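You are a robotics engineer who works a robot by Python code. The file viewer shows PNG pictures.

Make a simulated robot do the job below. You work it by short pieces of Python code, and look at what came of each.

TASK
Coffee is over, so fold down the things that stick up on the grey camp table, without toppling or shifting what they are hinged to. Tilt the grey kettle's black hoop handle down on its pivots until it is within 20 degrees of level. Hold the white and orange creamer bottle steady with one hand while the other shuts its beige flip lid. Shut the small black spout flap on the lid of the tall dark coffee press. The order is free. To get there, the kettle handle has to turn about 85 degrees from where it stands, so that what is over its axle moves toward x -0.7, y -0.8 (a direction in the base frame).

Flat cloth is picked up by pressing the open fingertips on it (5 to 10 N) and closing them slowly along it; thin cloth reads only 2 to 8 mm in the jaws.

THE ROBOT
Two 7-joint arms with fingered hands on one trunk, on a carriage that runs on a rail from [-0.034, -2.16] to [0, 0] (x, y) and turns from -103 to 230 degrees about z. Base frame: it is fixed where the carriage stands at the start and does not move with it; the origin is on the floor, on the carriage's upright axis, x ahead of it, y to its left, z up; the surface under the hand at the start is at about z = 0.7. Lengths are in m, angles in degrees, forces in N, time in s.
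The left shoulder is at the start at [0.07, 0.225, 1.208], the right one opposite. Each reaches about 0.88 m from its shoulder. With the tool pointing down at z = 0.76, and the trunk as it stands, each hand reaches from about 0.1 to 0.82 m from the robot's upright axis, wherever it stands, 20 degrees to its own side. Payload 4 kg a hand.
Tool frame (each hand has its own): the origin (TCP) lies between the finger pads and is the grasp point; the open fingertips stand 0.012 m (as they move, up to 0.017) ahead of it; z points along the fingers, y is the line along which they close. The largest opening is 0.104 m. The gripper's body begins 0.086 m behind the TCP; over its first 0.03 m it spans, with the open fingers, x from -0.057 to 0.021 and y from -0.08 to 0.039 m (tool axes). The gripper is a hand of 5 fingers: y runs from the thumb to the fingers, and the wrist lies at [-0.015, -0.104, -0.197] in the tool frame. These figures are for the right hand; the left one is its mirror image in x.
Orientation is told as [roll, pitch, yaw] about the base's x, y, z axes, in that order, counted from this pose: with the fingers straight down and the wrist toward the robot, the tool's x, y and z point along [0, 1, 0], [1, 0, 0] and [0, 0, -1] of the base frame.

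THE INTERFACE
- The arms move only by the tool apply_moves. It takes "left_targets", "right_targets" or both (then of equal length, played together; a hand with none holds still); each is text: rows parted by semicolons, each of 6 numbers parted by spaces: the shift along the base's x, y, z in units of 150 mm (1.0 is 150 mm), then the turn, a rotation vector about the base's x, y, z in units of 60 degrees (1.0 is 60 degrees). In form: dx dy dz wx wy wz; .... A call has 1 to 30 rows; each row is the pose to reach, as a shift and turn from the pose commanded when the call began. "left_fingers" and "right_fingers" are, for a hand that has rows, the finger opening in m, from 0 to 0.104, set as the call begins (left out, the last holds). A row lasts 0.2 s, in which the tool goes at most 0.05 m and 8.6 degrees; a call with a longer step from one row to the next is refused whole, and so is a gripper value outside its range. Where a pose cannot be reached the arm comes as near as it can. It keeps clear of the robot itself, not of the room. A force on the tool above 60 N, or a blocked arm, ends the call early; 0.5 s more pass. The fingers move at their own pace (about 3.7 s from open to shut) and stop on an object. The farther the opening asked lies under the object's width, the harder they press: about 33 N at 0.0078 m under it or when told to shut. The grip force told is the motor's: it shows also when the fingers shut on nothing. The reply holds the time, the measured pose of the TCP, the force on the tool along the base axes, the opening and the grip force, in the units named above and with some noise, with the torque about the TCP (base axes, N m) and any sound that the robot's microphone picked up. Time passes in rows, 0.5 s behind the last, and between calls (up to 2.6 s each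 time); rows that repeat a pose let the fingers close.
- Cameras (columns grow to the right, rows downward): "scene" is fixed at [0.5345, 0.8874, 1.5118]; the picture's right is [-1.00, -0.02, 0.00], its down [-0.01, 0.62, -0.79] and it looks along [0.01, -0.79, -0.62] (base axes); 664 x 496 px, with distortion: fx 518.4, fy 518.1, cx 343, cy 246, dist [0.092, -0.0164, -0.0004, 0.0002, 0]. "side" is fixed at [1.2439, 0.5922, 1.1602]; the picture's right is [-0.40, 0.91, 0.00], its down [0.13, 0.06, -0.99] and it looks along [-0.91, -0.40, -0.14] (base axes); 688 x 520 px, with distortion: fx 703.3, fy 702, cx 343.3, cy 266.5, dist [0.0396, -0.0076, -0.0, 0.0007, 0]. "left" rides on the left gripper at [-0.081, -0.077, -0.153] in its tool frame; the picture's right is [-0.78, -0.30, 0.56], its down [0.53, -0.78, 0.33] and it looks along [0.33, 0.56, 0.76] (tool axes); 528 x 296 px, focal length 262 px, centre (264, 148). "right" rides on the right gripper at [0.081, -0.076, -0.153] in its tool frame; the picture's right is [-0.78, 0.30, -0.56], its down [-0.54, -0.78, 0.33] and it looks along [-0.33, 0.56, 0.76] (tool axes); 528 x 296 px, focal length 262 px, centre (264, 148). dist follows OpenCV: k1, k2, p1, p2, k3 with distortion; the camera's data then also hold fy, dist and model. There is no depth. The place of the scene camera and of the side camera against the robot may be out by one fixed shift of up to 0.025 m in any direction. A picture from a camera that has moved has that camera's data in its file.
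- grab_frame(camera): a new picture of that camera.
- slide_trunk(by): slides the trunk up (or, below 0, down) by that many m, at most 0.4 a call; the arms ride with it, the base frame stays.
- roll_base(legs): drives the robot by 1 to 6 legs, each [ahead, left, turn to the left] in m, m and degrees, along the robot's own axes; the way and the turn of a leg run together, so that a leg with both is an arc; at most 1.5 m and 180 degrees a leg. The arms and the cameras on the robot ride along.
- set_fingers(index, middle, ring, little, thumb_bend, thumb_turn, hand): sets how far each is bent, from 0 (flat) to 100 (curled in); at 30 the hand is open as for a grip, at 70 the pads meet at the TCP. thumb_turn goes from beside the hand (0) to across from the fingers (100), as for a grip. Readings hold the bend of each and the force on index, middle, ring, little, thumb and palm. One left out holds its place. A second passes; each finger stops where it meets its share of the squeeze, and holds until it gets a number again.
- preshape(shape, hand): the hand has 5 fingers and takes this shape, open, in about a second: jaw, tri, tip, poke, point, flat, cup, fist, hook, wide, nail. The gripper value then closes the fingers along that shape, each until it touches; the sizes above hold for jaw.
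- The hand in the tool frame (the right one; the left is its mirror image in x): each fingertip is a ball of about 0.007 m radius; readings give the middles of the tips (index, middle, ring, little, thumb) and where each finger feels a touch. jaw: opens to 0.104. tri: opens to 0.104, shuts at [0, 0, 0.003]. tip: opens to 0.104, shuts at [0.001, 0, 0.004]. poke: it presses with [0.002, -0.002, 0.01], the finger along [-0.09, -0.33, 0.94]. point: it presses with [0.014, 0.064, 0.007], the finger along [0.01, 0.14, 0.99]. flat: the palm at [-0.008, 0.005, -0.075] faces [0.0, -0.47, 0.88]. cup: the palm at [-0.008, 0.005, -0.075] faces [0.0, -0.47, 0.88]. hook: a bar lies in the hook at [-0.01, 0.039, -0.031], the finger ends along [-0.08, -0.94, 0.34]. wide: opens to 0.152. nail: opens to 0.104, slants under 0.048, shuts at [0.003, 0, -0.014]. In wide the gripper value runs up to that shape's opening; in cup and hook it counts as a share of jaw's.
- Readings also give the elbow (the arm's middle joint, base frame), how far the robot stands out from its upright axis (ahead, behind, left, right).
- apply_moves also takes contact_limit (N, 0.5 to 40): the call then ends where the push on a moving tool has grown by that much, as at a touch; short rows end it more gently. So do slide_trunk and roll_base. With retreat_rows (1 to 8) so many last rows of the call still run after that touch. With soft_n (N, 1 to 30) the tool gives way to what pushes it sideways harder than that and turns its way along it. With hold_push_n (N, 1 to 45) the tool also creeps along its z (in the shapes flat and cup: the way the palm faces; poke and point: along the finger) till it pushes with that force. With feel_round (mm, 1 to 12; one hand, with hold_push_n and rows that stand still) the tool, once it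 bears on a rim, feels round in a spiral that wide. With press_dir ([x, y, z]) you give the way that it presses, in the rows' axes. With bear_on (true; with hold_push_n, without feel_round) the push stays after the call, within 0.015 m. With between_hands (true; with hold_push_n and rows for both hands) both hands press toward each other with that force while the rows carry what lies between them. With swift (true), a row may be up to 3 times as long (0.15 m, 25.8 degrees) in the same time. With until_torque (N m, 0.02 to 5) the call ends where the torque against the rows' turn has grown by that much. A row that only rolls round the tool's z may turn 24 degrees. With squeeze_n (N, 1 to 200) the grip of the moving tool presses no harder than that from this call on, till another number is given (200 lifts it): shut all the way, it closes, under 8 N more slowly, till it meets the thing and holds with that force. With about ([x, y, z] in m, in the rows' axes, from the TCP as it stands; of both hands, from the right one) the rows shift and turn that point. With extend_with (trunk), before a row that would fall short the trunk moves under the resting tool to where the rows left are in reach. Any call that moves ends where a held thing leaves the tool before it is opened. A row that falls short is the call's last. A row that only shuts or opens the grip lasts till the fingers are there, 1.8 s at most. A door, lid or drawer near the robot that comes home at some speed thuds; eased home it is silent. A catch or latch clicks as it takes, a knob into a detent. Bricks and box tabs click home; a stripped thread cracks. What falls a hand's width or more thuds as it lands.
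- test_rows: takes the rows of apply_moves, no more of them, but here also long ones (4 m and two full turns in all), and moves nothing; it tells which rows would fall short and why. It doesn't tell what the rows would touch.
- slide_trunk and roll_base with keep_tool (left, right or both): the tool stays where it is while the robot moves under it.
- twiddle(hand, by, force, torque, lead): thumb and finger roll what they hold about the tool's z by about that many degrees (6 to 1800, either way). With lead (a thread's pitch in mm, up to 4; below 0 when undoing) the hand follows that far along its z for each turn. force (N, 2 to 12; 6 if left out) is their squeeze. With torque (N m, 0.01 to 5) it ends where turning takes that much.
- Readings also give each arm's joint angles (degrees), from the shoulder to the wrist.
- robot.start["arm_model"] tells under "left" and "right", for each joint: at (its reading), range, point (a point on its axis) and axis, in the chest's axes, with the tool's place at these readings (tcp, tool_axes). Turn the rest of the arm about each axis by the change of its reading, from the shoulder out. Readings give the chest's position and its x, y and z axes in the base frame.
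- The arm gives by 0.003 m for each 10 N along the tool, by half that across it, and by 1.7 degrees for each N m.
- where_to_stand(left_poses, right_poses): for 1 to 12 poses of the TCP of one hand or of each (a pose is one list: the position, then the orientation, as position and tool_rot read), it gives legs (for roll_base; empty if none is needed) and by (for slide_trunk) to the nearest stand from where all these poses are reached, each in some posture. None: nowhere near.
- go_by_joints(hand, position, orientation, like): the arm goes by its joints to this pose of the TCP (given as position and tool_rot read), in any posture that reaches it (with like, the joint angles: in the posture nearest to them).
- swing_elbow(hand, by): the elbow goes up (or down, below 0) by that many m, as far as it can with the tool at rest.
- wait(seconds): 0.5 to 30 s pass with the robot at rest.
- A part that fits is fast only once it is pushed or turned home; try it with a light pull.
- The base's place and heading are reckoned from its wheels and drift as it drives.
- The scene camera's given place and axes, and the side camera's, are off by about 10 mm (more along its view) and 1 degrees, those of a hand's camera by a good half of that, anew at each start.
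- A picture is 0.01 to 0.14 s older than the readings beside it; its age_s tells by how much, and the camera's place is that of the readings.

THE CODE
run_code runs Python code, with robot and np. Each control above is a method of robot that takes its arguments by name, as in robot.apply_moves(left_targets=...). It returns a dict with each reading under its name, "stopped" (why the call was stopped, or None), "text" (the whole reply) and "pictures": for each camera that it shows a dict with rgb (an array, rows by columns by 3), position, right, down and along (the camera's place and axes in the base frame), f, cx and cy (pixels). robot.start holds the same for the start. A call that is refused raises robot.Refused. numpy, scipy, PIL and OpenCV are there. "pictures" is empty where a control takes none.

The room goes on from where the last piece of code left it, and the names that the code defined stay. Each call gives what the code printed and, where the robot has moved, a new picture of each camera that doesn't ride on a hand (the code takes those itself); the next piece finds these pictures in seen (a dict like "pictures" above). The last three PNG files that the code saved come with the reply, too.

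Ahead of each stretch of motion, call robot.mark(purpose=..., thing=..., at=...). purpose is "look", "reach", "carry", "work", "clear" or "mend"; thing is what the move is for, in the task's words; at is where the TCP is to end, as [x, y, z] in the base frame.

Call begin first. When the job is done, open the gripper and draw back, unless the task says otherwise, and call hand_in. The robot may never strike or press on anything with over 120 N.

Request:
begin()

```text
The code runs in /workdir/runs/start0.
time: 0.0
left_position: [0.3994, 0.4393, 1.1168]
left_tool_rot: [0.0, 0.0, -0.1]
left_contact_force: [-0.2, -0.6, 0.4]
left_moment: [-0.01, 0.04, 0.03]
left_grip_width: 0.1037
left_gripper_force: 0.0
left_shape: jaw
left_bend: [30.0, 30.0, 30.0, 30.0, 30.0, 97.0]
left_finger forces: [0.1, 0.0, 0.0, 0.0, 0.0, 0.0]
left_fingertips: [[-0.0059, 0.058, 0.0027], [0.0108, 0.0587, 0.0044], [0.0276, 0.0603, 0.0], [0.043, 0.0569, -0.0184], [-0.0004, -0.0591, 0.0023]]
left_joint angles: [-8.0, 70.5, 44.5, 125.4, 77.6, -96.1, 20.8]
left_elbow: [0.0709, 0.5515, 1.1052]
right_position: [0.5745, 0.0181, 1.2217]
right_tool_rot: [0.0, 0.0, -0.1]
right_contact_force: [-0.7, 0.1, -0.6]
right_moment: [0.03, -0.04, 0.02]
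right_grip_width: 0.1036
right_gripper_force: 0.0
right_shape: jaw
right_bend: [30.0, 30.0, 30.0, 30.0, 30.0, 97.0]
right_finger forces: [0.1, 0.0, 0.0, 0.1, 0.0, 0.0]
right_fingertips: [[0.0057, 0.0587, 0.0024], [-0.0112, 0.0591, 0.0034], [-0.0283, 0.0598, 0.0006], [-0.0433, 0.0579, -0.0191], [0.0005, -0.0597, 0.0019]]
right_joint angles: [111.2, 14.6, -81.1, 87.1, -105.5, 93.8, -109.3]
right_elbow: [0.3803, -0.2943, 1.3322]
trunk travel left (down, up): [-0.703, 0.237]
robot x, y, heading: [0.0022, -0.0031, 0.3]
stands out: [0.65, 0.228, 0.621, 2.382]
chest position: [0.0007, 0.0004, 1.2075]
chest axes: [[1.0, 0.0, 0.0], [0.0, 1.0, 0.0], [0.0, 0.0, 1.0]]
at 0 s; pictures: scene, side
```

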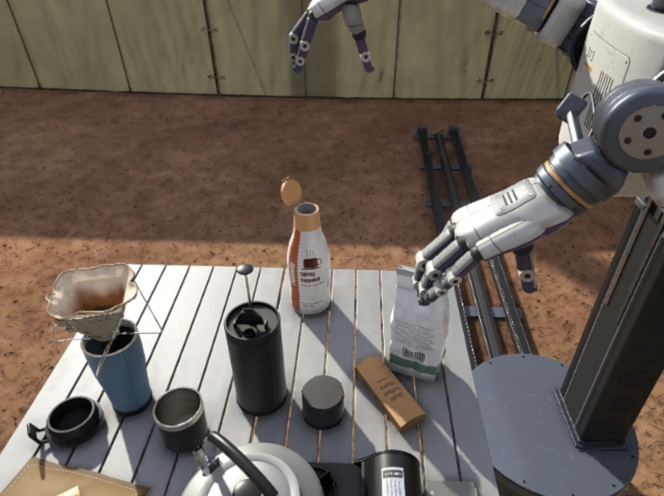

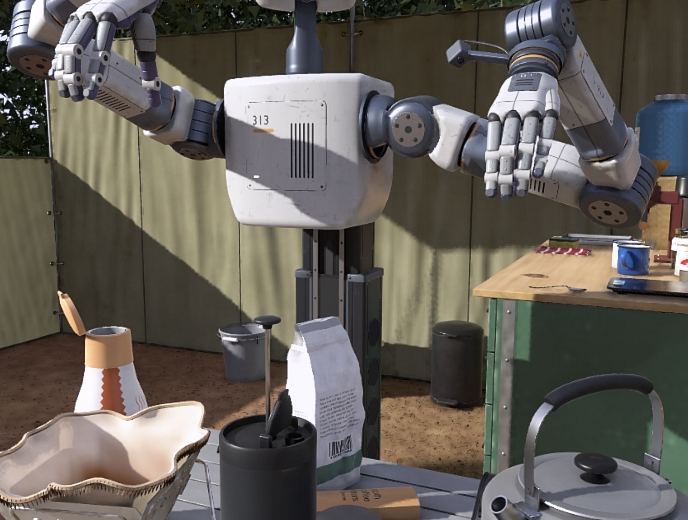

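```python
from PIL import Image
import cv2
print(robot.start.keys())
print(robot.start['arm_model'])
P={}
for c in ['scene','side','left','right']:
    r=robot.grab_frame(camera=c)
    p=r['pictures'][c]; P[c]=p
    print(c,{k:v for k,v in p.items() if k!='rgb'})
def save(p,name,s=2,box=None):
    im=Image.fromarray(p['rgb'])
    if box: im=im.crop(box)
    im.resize((int(im.width*s),int(im.height*s)),Image.BICUBIC).save(name)
save(P['left'],'l0.png');save(P['right'],'r0.png')
```

```text
dict_keys(['stopped', 'text', 'time', 'left_position', 'left_tool_rot', 'left_contact_force', 'left_moment', 'left_grip_width', 'left_gripper_force', 'left_shape', 'left_bend', 'left_finger forces', 'left_fingertips', 'left_joint angles', 'left_elbow', 'right_position', 'right_tool_rot', 'right_contact_force', 'right_moment', 'right_grip_width', 'right_gripper_force', 'right_shape', 'right_bend', 'right_finger forces', 'right_fingertips', 'right_joint angles', 'right_elbow', 'trunk travel left (down, up)', 'robot x, y, heading', 'stands out', 'chest position', 'chest axes', 'pictures', 'arm_model'])
{'left': {'at': [-8.0, 70.48, 44.55, 125.36, 77.61, -96.13, 20.84], 'range': [[-66.0, 170.0], [-23.0, 147.0], [-147.0, 147.0], [2.0, 144.0], [-164.0, 164.0], [-115.0, 115.0], [-172.0, 172.0]], 'point': [[0.07, 0.155, 0.0], [0.07, 0.225, 0.0], [0.0652, 0.3211, -0.0338], [0.0701, 0.5501, -0.1014], [0.148, 0.5319, -0.0344], [0.2954, 0.4548, 0.1059], [0.3285, 0.4548, 0.062]], 'axis': [[0.0, -1.0, 0.0], [0.9903, 0.0, -0.1391], [0.0465, -0.9425, 0.3309], [0.6012, -0.2382, -0.7628], [-0.6774, 0.3543, -0.6446], [-0.285, -0.9343, -0.2141], [-0.6019, 0.0006, 0.7986]], 'slides': [False, False, False, False, False, False, False], 'tcp': [0.3998, 0.4397, -0.0913], 'tool_axes': [[0.0009, 1.0, 0.0], [1.0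, -0.0009, 0.0001], [0.0001, 0.0, -1.0]]}, 'right': {'at': [111.18, 14.6, -81.09, 87.05, -105.53, 93.84, -109.27], 'range': [[-66.0, 170.0], [-23.0, 147.0], [-147.0, 147.0], [2.0, 144.0], [-164.0, 164.0], [-115.0, 115.0], [-172.0, 172.0]], 'point': [[0.07, -0.155, 0.0], [0.07, -0.225, 0.0], [0.162, -0.2507, 0.0357], [0.3803, -0.2916, 0.1236], [0.4209, -0.2011, 0.1561], [0.4693, 0.0038, 0.211], [0.5024, 0.0038, 0.167]], 'axis': [[0.0, -1.0, 0.0], [0.3613, 0.0, -0.9324], [0.9023, -0.252, 0.3497], [-0.3934, -0.1499, 0.9071], [0.2224, 0.9418, 0.2521], [-0.7542, 0.33, -0.5678], [0.6016, 0.0007, -0.7988]], 'slides': [False, False, False, False, False, False, False], 'tcp': [0.5737, 0.0189, 0.0137], 'tool_axes': [[-0.0004, 1.0, 0.0005], [1.0, 0.0004, -0.0002], [-0.0002, 0.0005, -1.0]]}}
scene {'position': array([0.5345, 0.8874, 1.5118]), 'right': array([-0.9999, -0.0153,  0.    ]), 'down': array([-0.0095,  0.6182, -0.786 ]), 'along': array([ 0.012 , -0.7859, -0.6183]), 'f': 518.4, 'cx': 343.0, 'cy': 246.0, 'fy': 518.1, 'dist': array([ 0.092 , -0.0164, -0.0004,  0.0002,  0.    ]), 'model': 'radial', 'age_s': 0.1}
side {'position': array([1.2439, 0.5922, 1.1602]), 'right': array([-0.4049,  0.9144,  0.    ]), 'down': array([ 0.127 ,  0.0562, -0.9903]), 'along': array([-0.9055, -0.4009, -0.1389]), 'f': 703.3, 'cx': 343.3, 'cy': 266.5, 'fy': 702.0, 'dist': array([ 0.0396, -0.0076, -0.    ,  0.0007,  0.    ]), 'model': 'radial', 'age_s': 0.088}
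left {'position': array([0.3224, 0.3595, 1.2684]), 'right': array([-0.2977, -0.776 , -0.5561]), 'down': array([-0.7749,  0.5366, -0.334 ]), 'along': array([ 0.5575,  0.3315, -0.7611]), 'f': 262.4, 'cx': 264.0, 'cy': 148.0, 'age_s': 0.093}
right {'position': array([0.4964, 0.0993, 1.3737]), 'right': array([ 0.2965, -0.7758,  0.557 ]), 'down': array([-0.7765, -0.5354, -0.3322]), 'along': array([ 0.5559, -0.334 , -0.7611]), 'f': 262.4, 'cx': 264.0, 'cy': 148.0, 'age_s': 0.088}
at 0 s; pictures: l0.png, r0.png
```

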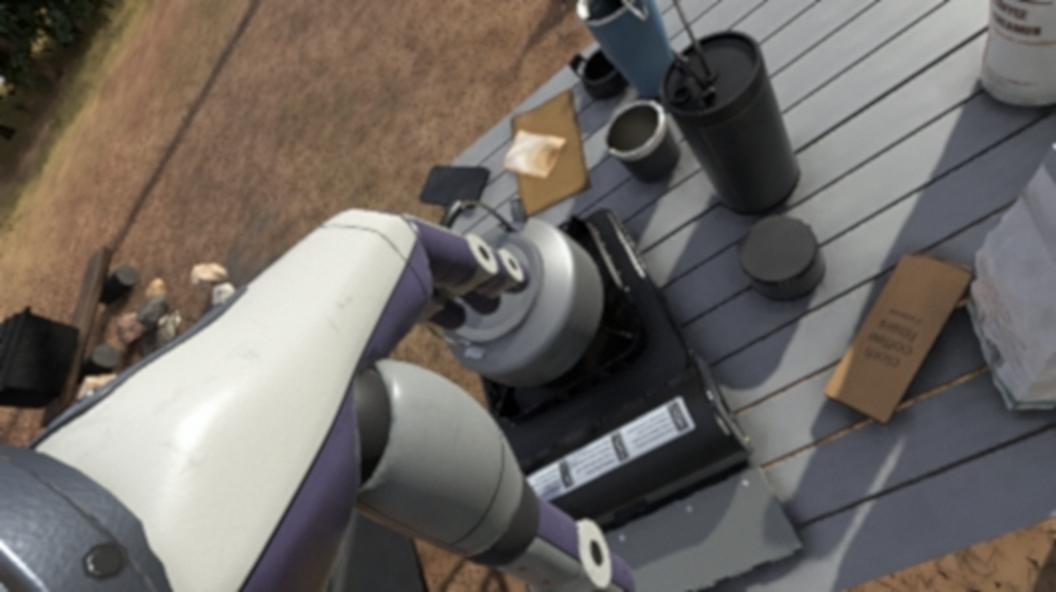

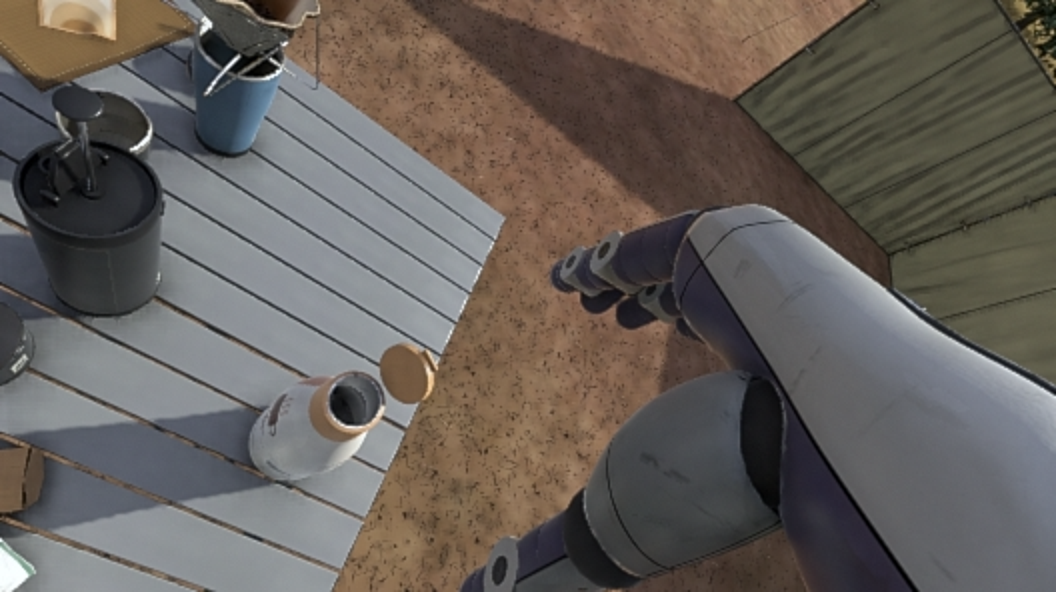

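```python
from PIL import ImageDraw
def zoom(p,name,box,s=6,g=1.0,step=10):
    a=p['rgb'].astype(float)/255
    a=(a**g*255).astype(np.uint8)
    im=Image.fromarray(a).crop(box)
    im=im.resize((int(im.width*s),int(im.height*s)),Image.BICUBIC)
    d=ImageDraw.Draw(im)
    for x in range((box[0]//step+1)*step,box[2],step):
        X=(x-box[0]+.5)*s; d.line([(X,0),(X,6)],fill='yellow'); d.text((X-8,8),str(x),fill='yellow')
    for y in range((box[1]//step+1)*step,box[3],step):
        Y=(y-box[1]+.5)*s; d.line([(0,Y),(6,Y)],fill='yellow'); d.text((8,Y-5),str(y),fill='yellow')
    if name: im.save(name)
    return im
def avg(c,n=6):
    ps=[robot.grab_frame(camera=c)['pictures'][c] for i in range(n)]
    p=dict(ps[-1]); p['rgb']=np.mean([q['rgb'] for q in ps],0).astype(np.uint8)
    for k in ['position','right','down','along']:
        p[k]=np.mean([q[k] for q in ps],0)
    return p
P={c:avg(c) for c in P}
zoom(P['scene'],'a.png',(210,165,350,425),4,0.7)
zoom(P['side'],'b.png',(40,275,340,520),4,0.7,20)
zoom(P['right'],'c.png',(0,30,240,260),5,0.7)
```

```text
at 0 s; pictures: a.png, b.png, c.png
```

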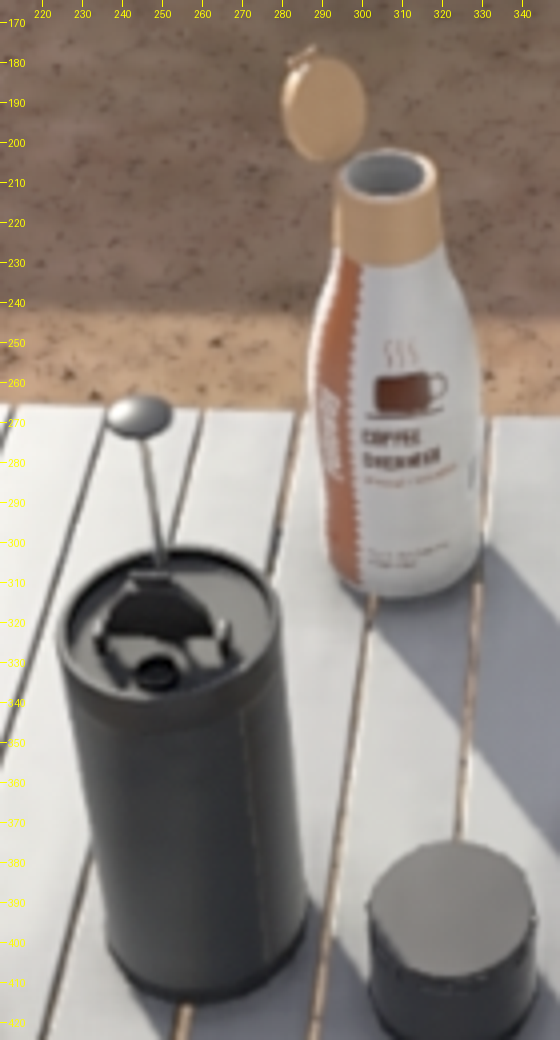

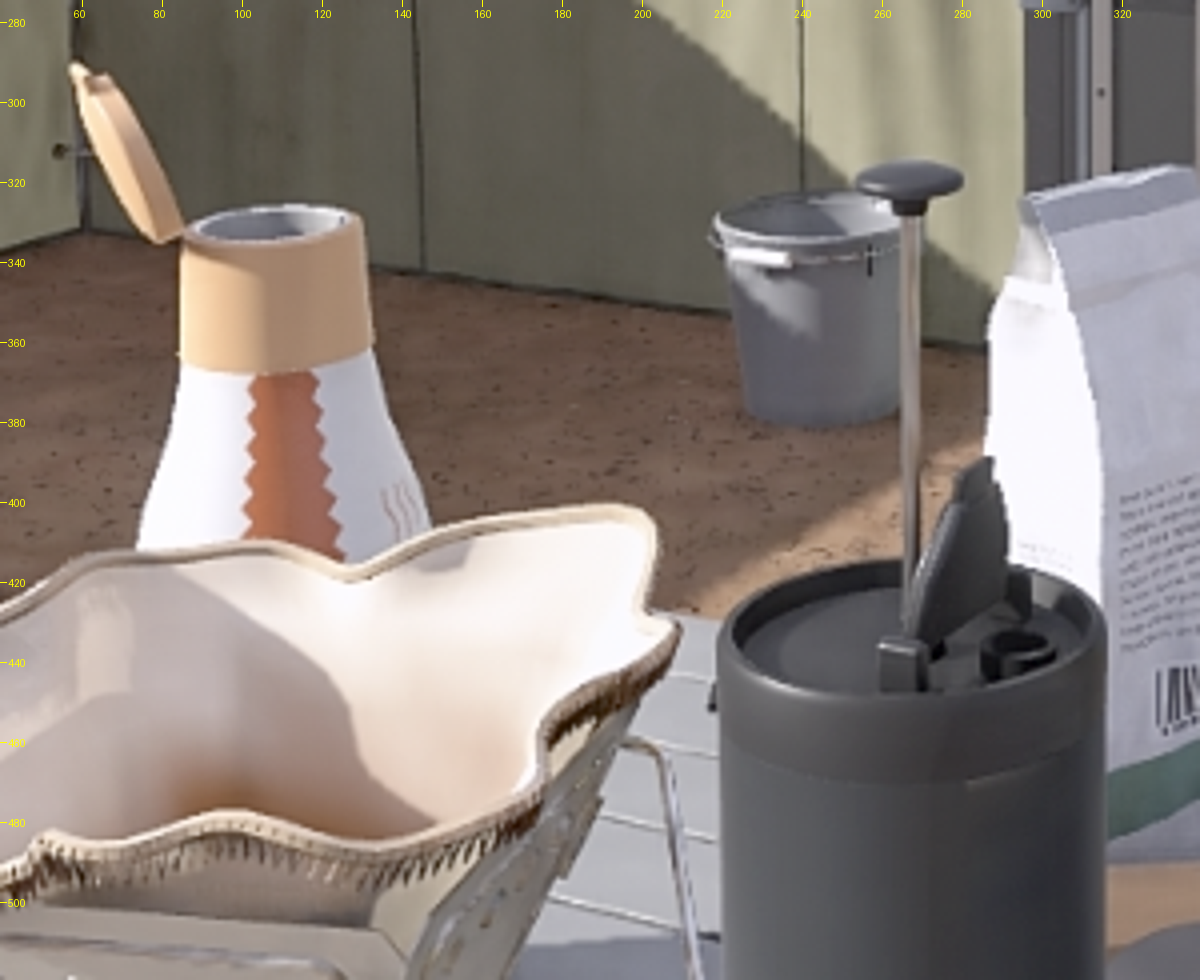

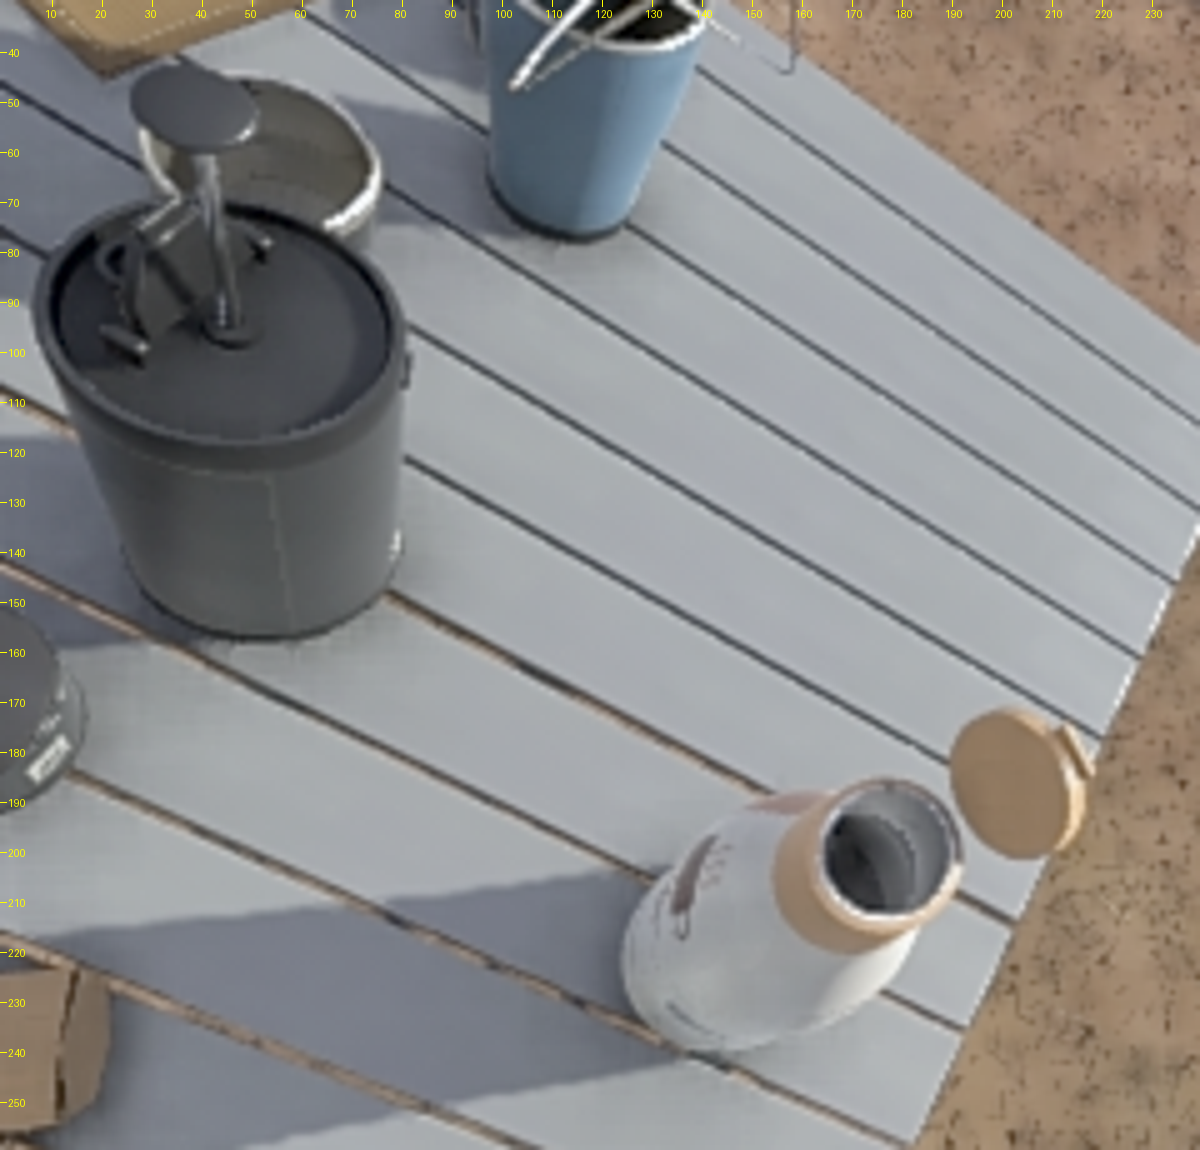

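```python
zoom(P['scene'],'a.png',(140,376,350,496),6,0.7)
zoom(P['side'],'b.png',(468,360,688,520),6,0.7,10)
zoom(P['left'],'c.png',(190,0,420,220),5,0.7)
```

```text
at 0 s; pictures: a.png, b.png, c.png
```

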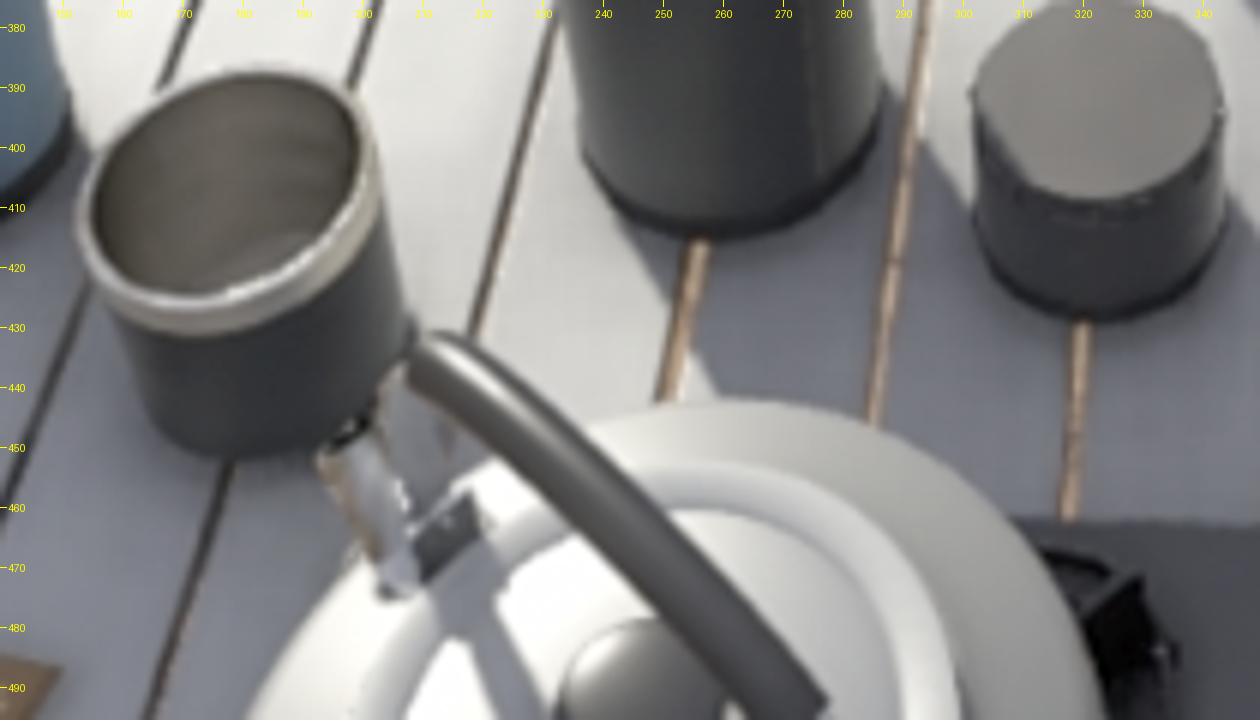

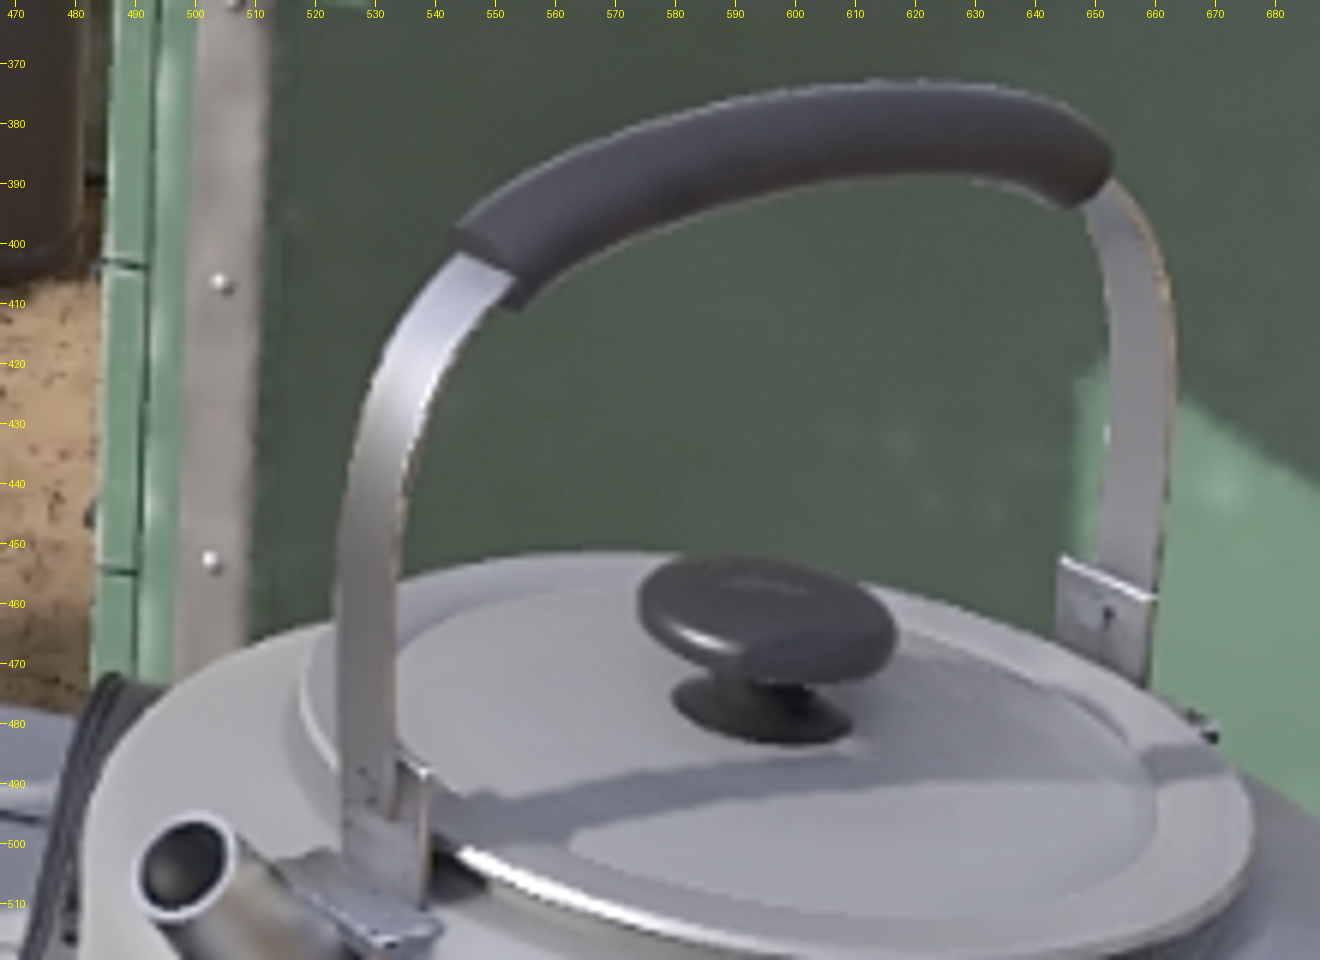

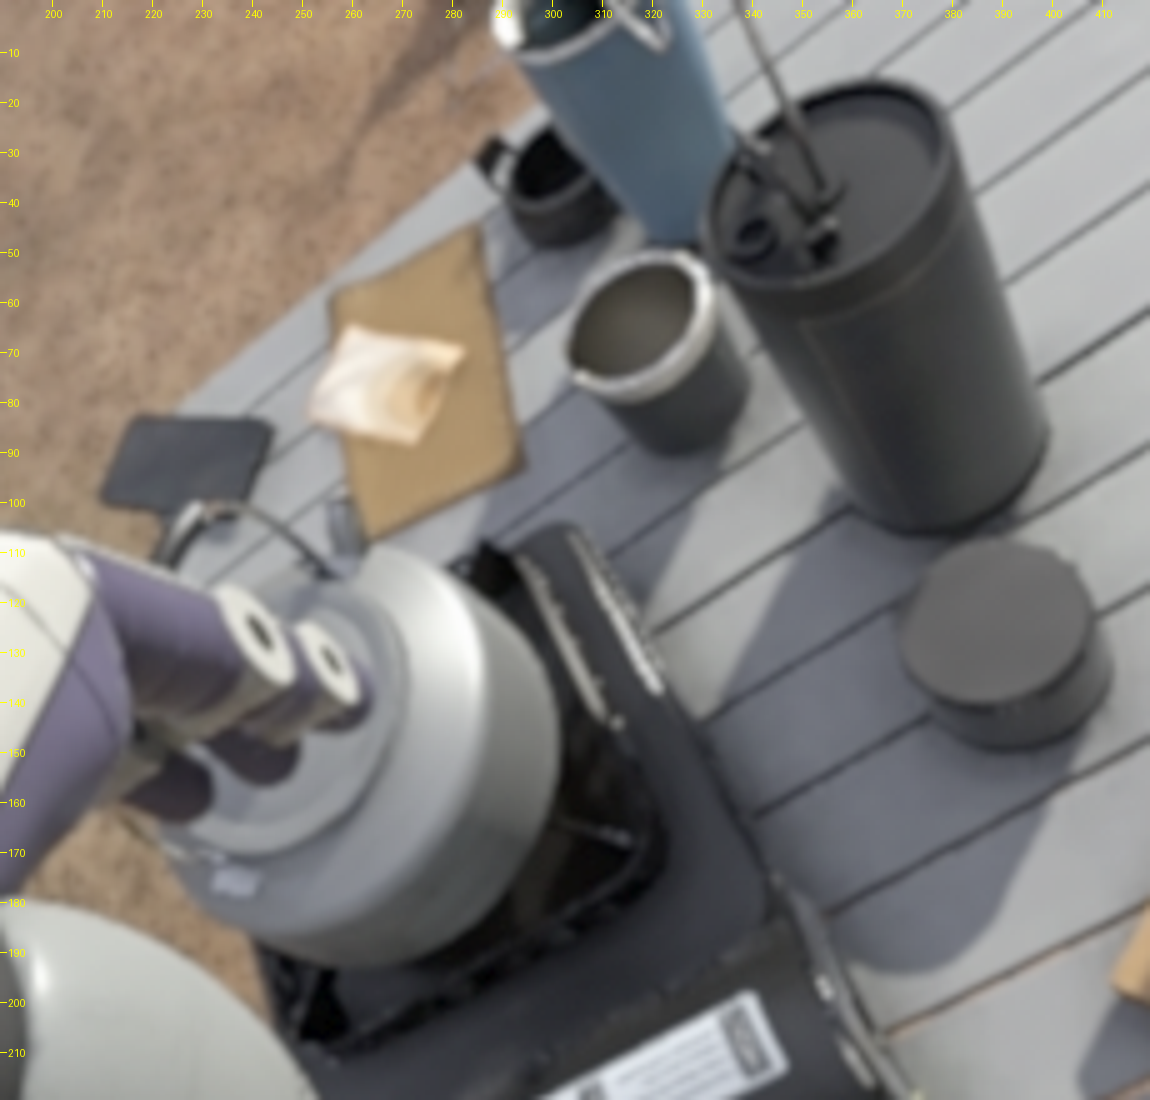

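```python
from scipy.spatial.transform import Rotation as Ro
from scipy.optimize import least_squares
np.set_printoptions(precision=4,suppress=True,linewidth=160)
R0=np.array([[0,1,0],[1,0,0],[0,0,-1.]]).T
def rot(rpy): return Ro.from_euler('xyz',rpy,degrees=True).as_matrix()@R0
def rpy(R): return Ro.from_matrix(R@R0.T).as_euler('xyz',degrees=True)
def Rc(p):
    M=np.array([p['right'],p['down'],p['along']]);U,S,V=np.linalg.svd(M);return U@V
def KD(p):
    return np.array([[p['f'],0,p['cx']],[0,p.get('fy',p['f']),p['cy']],[0,0,1.]]), np.array(p.get('dist',np.zeros(5)),float)
def proj(p,X):
    X=np.atleast_2d(np.array(X,float)); K,D=KD(p)
    Y=(X-p['position'])@Rc(p).T
    return cv2.projectPoints(Y,np.zeros(3),np.zeros(3),K,D)[0].reshape(-1,2)
def ray(p,uv):
    K,D=KD(p); n=cv2.undistortPoints(np.array([[uv]],float),K,D).ravel()
    d=Rc(p).T@np.array([n[0],n[1],1]); return d/np.linalg.norm(d)
def atz(p,uv,z):
    d=ray(p,uv); return p['position']+d*(z-p['position'][2])/d[2]
def tri(obs,v=True):
    A=np.zeros((3,3));b=np.zeros(3)
    for p,uv in obs:
        d=ray(p,uv);M=np.eye(3)-np.outer(d,d);A+=M;b+=M@p['position']
    X=np.linalg.solve(A,b)
    X=least_squares(lambda X:np.concatenate([proj(p,X)[0]-uv for p,uv in obs]),X).x
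    if v: print(X,[np.round(proj(p,X)[0]-uv,1) for p,uv in obs])
    return X
def tips(r,h): return np.array(r[h+'_position'])+np.array(r[h+'_fingertips'])@rot(r[h+'_tool_rot']).T
def over(p,name,box,pts,s=6,g=0.7,col='red',step=10,rad=3):
    im=zoom(p,None,box,s,g,step); d=ImageDraw.Draw(im)
    for u,v in proj(p,pts):
        X=(u-box[0]+.5)*s;Y=(v-box[1]+.5)*s
        d.ellipse([X-rad,Y-rad,X+rad,Y+rad],outline=col)
    if name: im.save(name)
    return im
def cat(ims,name):
    W=sum(i.width for i in ims);H=max(i.height for i in ims)
    o=Image.new('RGB',(W,H));x=0
    for i in ims:o.paste(i,(x,0));x+=i.width
    o.save(name)
S=robot.start
T=np.vstack([tips(S,'left'),tips(S,'right')])
print(T);print(proj(P['scene'],T));print(proj(P['side'],T))
cat([over(P['scene'],None,(280,10,390,90),T),over(P['scene'],None,(405,230,545,315),T)],'a.png')
cat([over(P['side'],None,(45,40,175,125),T),over(P['side'],None,(475,130,565,210),T)],'b.png')
cat([over(P['left'],None,(200,100,340,296),T[:5],5),over(P['right'],None,(210,100,350,296),T[5:],5)],'c.png')
```

```text
[[ 0.4574  0.4333  1.1141]
 [ 0.4581  0.45    1.1124]
 [ 0.4597  0.4668  1.1168]
 [ 0.4564  0.4822  1.1352]
 [ 0.3403  0.439   1.1145]
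 [ 0.6332  0.0237  1.2193]
 [ 0.6336  0.0068  1.2183]
 [ 0.6343 -0.0103  1.2211]
 [ 0.6323 -0.0253  1.2408]
 [ 0.5148  0.0187  1.2198]]
[[415.5429 274.1084]
 [416.1787 284.9505]
 [416.5147 292.2927]
 [422.6394 289.6513]
 [519.829  278.4219]
 [290.8914  60.1358]
 [291.637   57.2339]
 [292.0444  52.0464]
 [293.2098  36.9111]
 [363.0607  59.2811]]
[[499.359  209.673 ]
 [514.4831 211.5941]
 [530.079  207.9882]
 [545.9523 191.0334]
 [523.1093 204.4072]
 [ 93.7781 112.9009]
 [ 81.6195 114.2163]
 [ 69.0995 111.9909]
 [ 59.0374  94.4105]
 [159.8362 119.561 ]]
at 0 s; pictures: a.png, b.png, c.png
```

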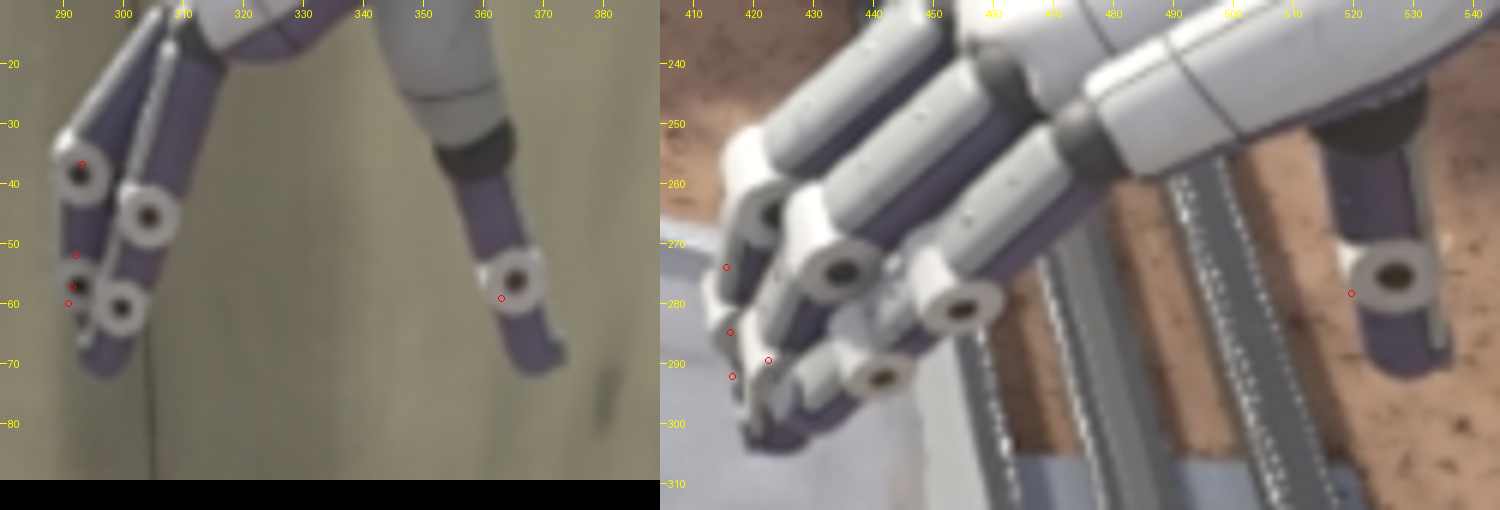

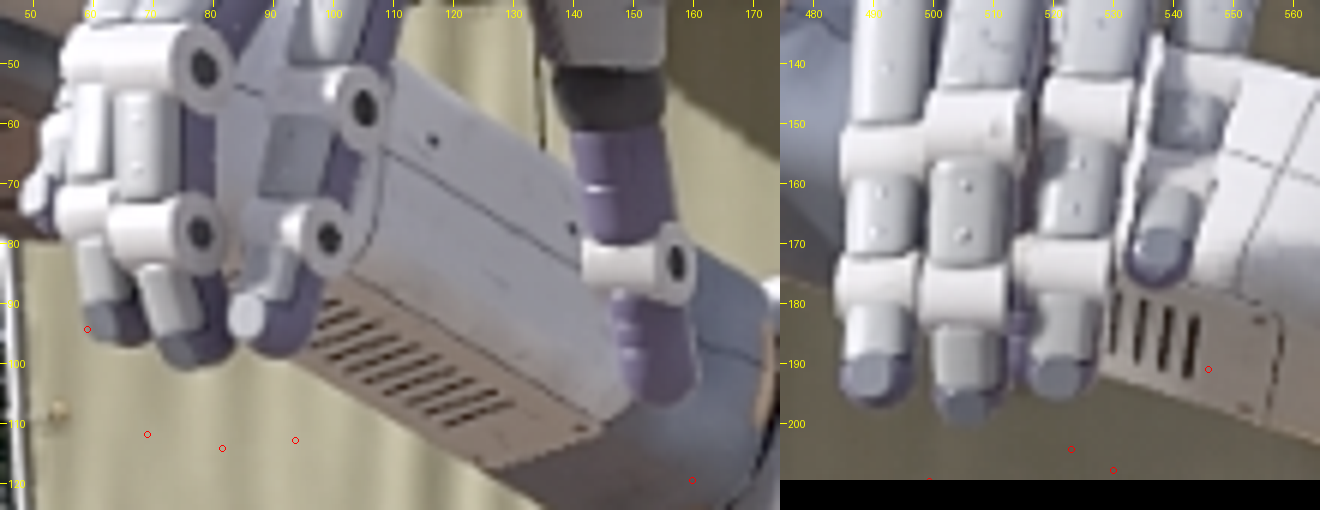

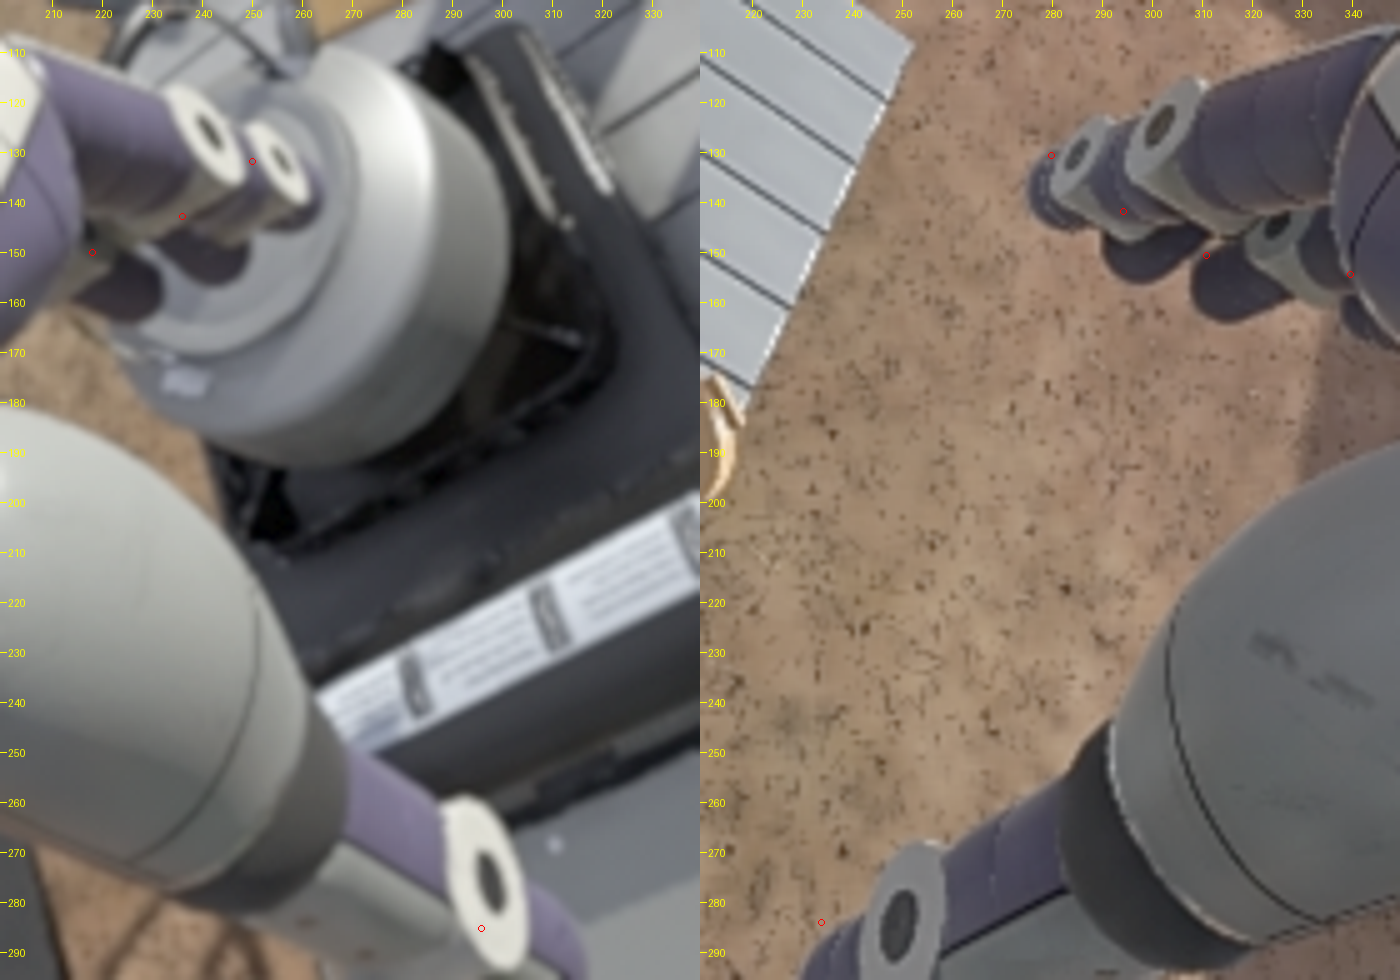

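```python
cat([zoom(P['scene'],None,(215,255,290,350),10,0.55),zoom(P['side'],None,(210,375,325,470),8,0.55)],'a.png')
cat([zoom(P['right'],None,(0,35,90,125),9,0.55),zoom(P['left'],None,(315,0,395,75),9,0.55)],'b.png')
cat([zoom(P['scene'],None,(340,330,480,470),5,0.7),zoom(P['left'],None,(388,100,528,240),5,0.7)],'c.png')
```

```text
at 0 s; pictures: a.png, b.png, c.png
```

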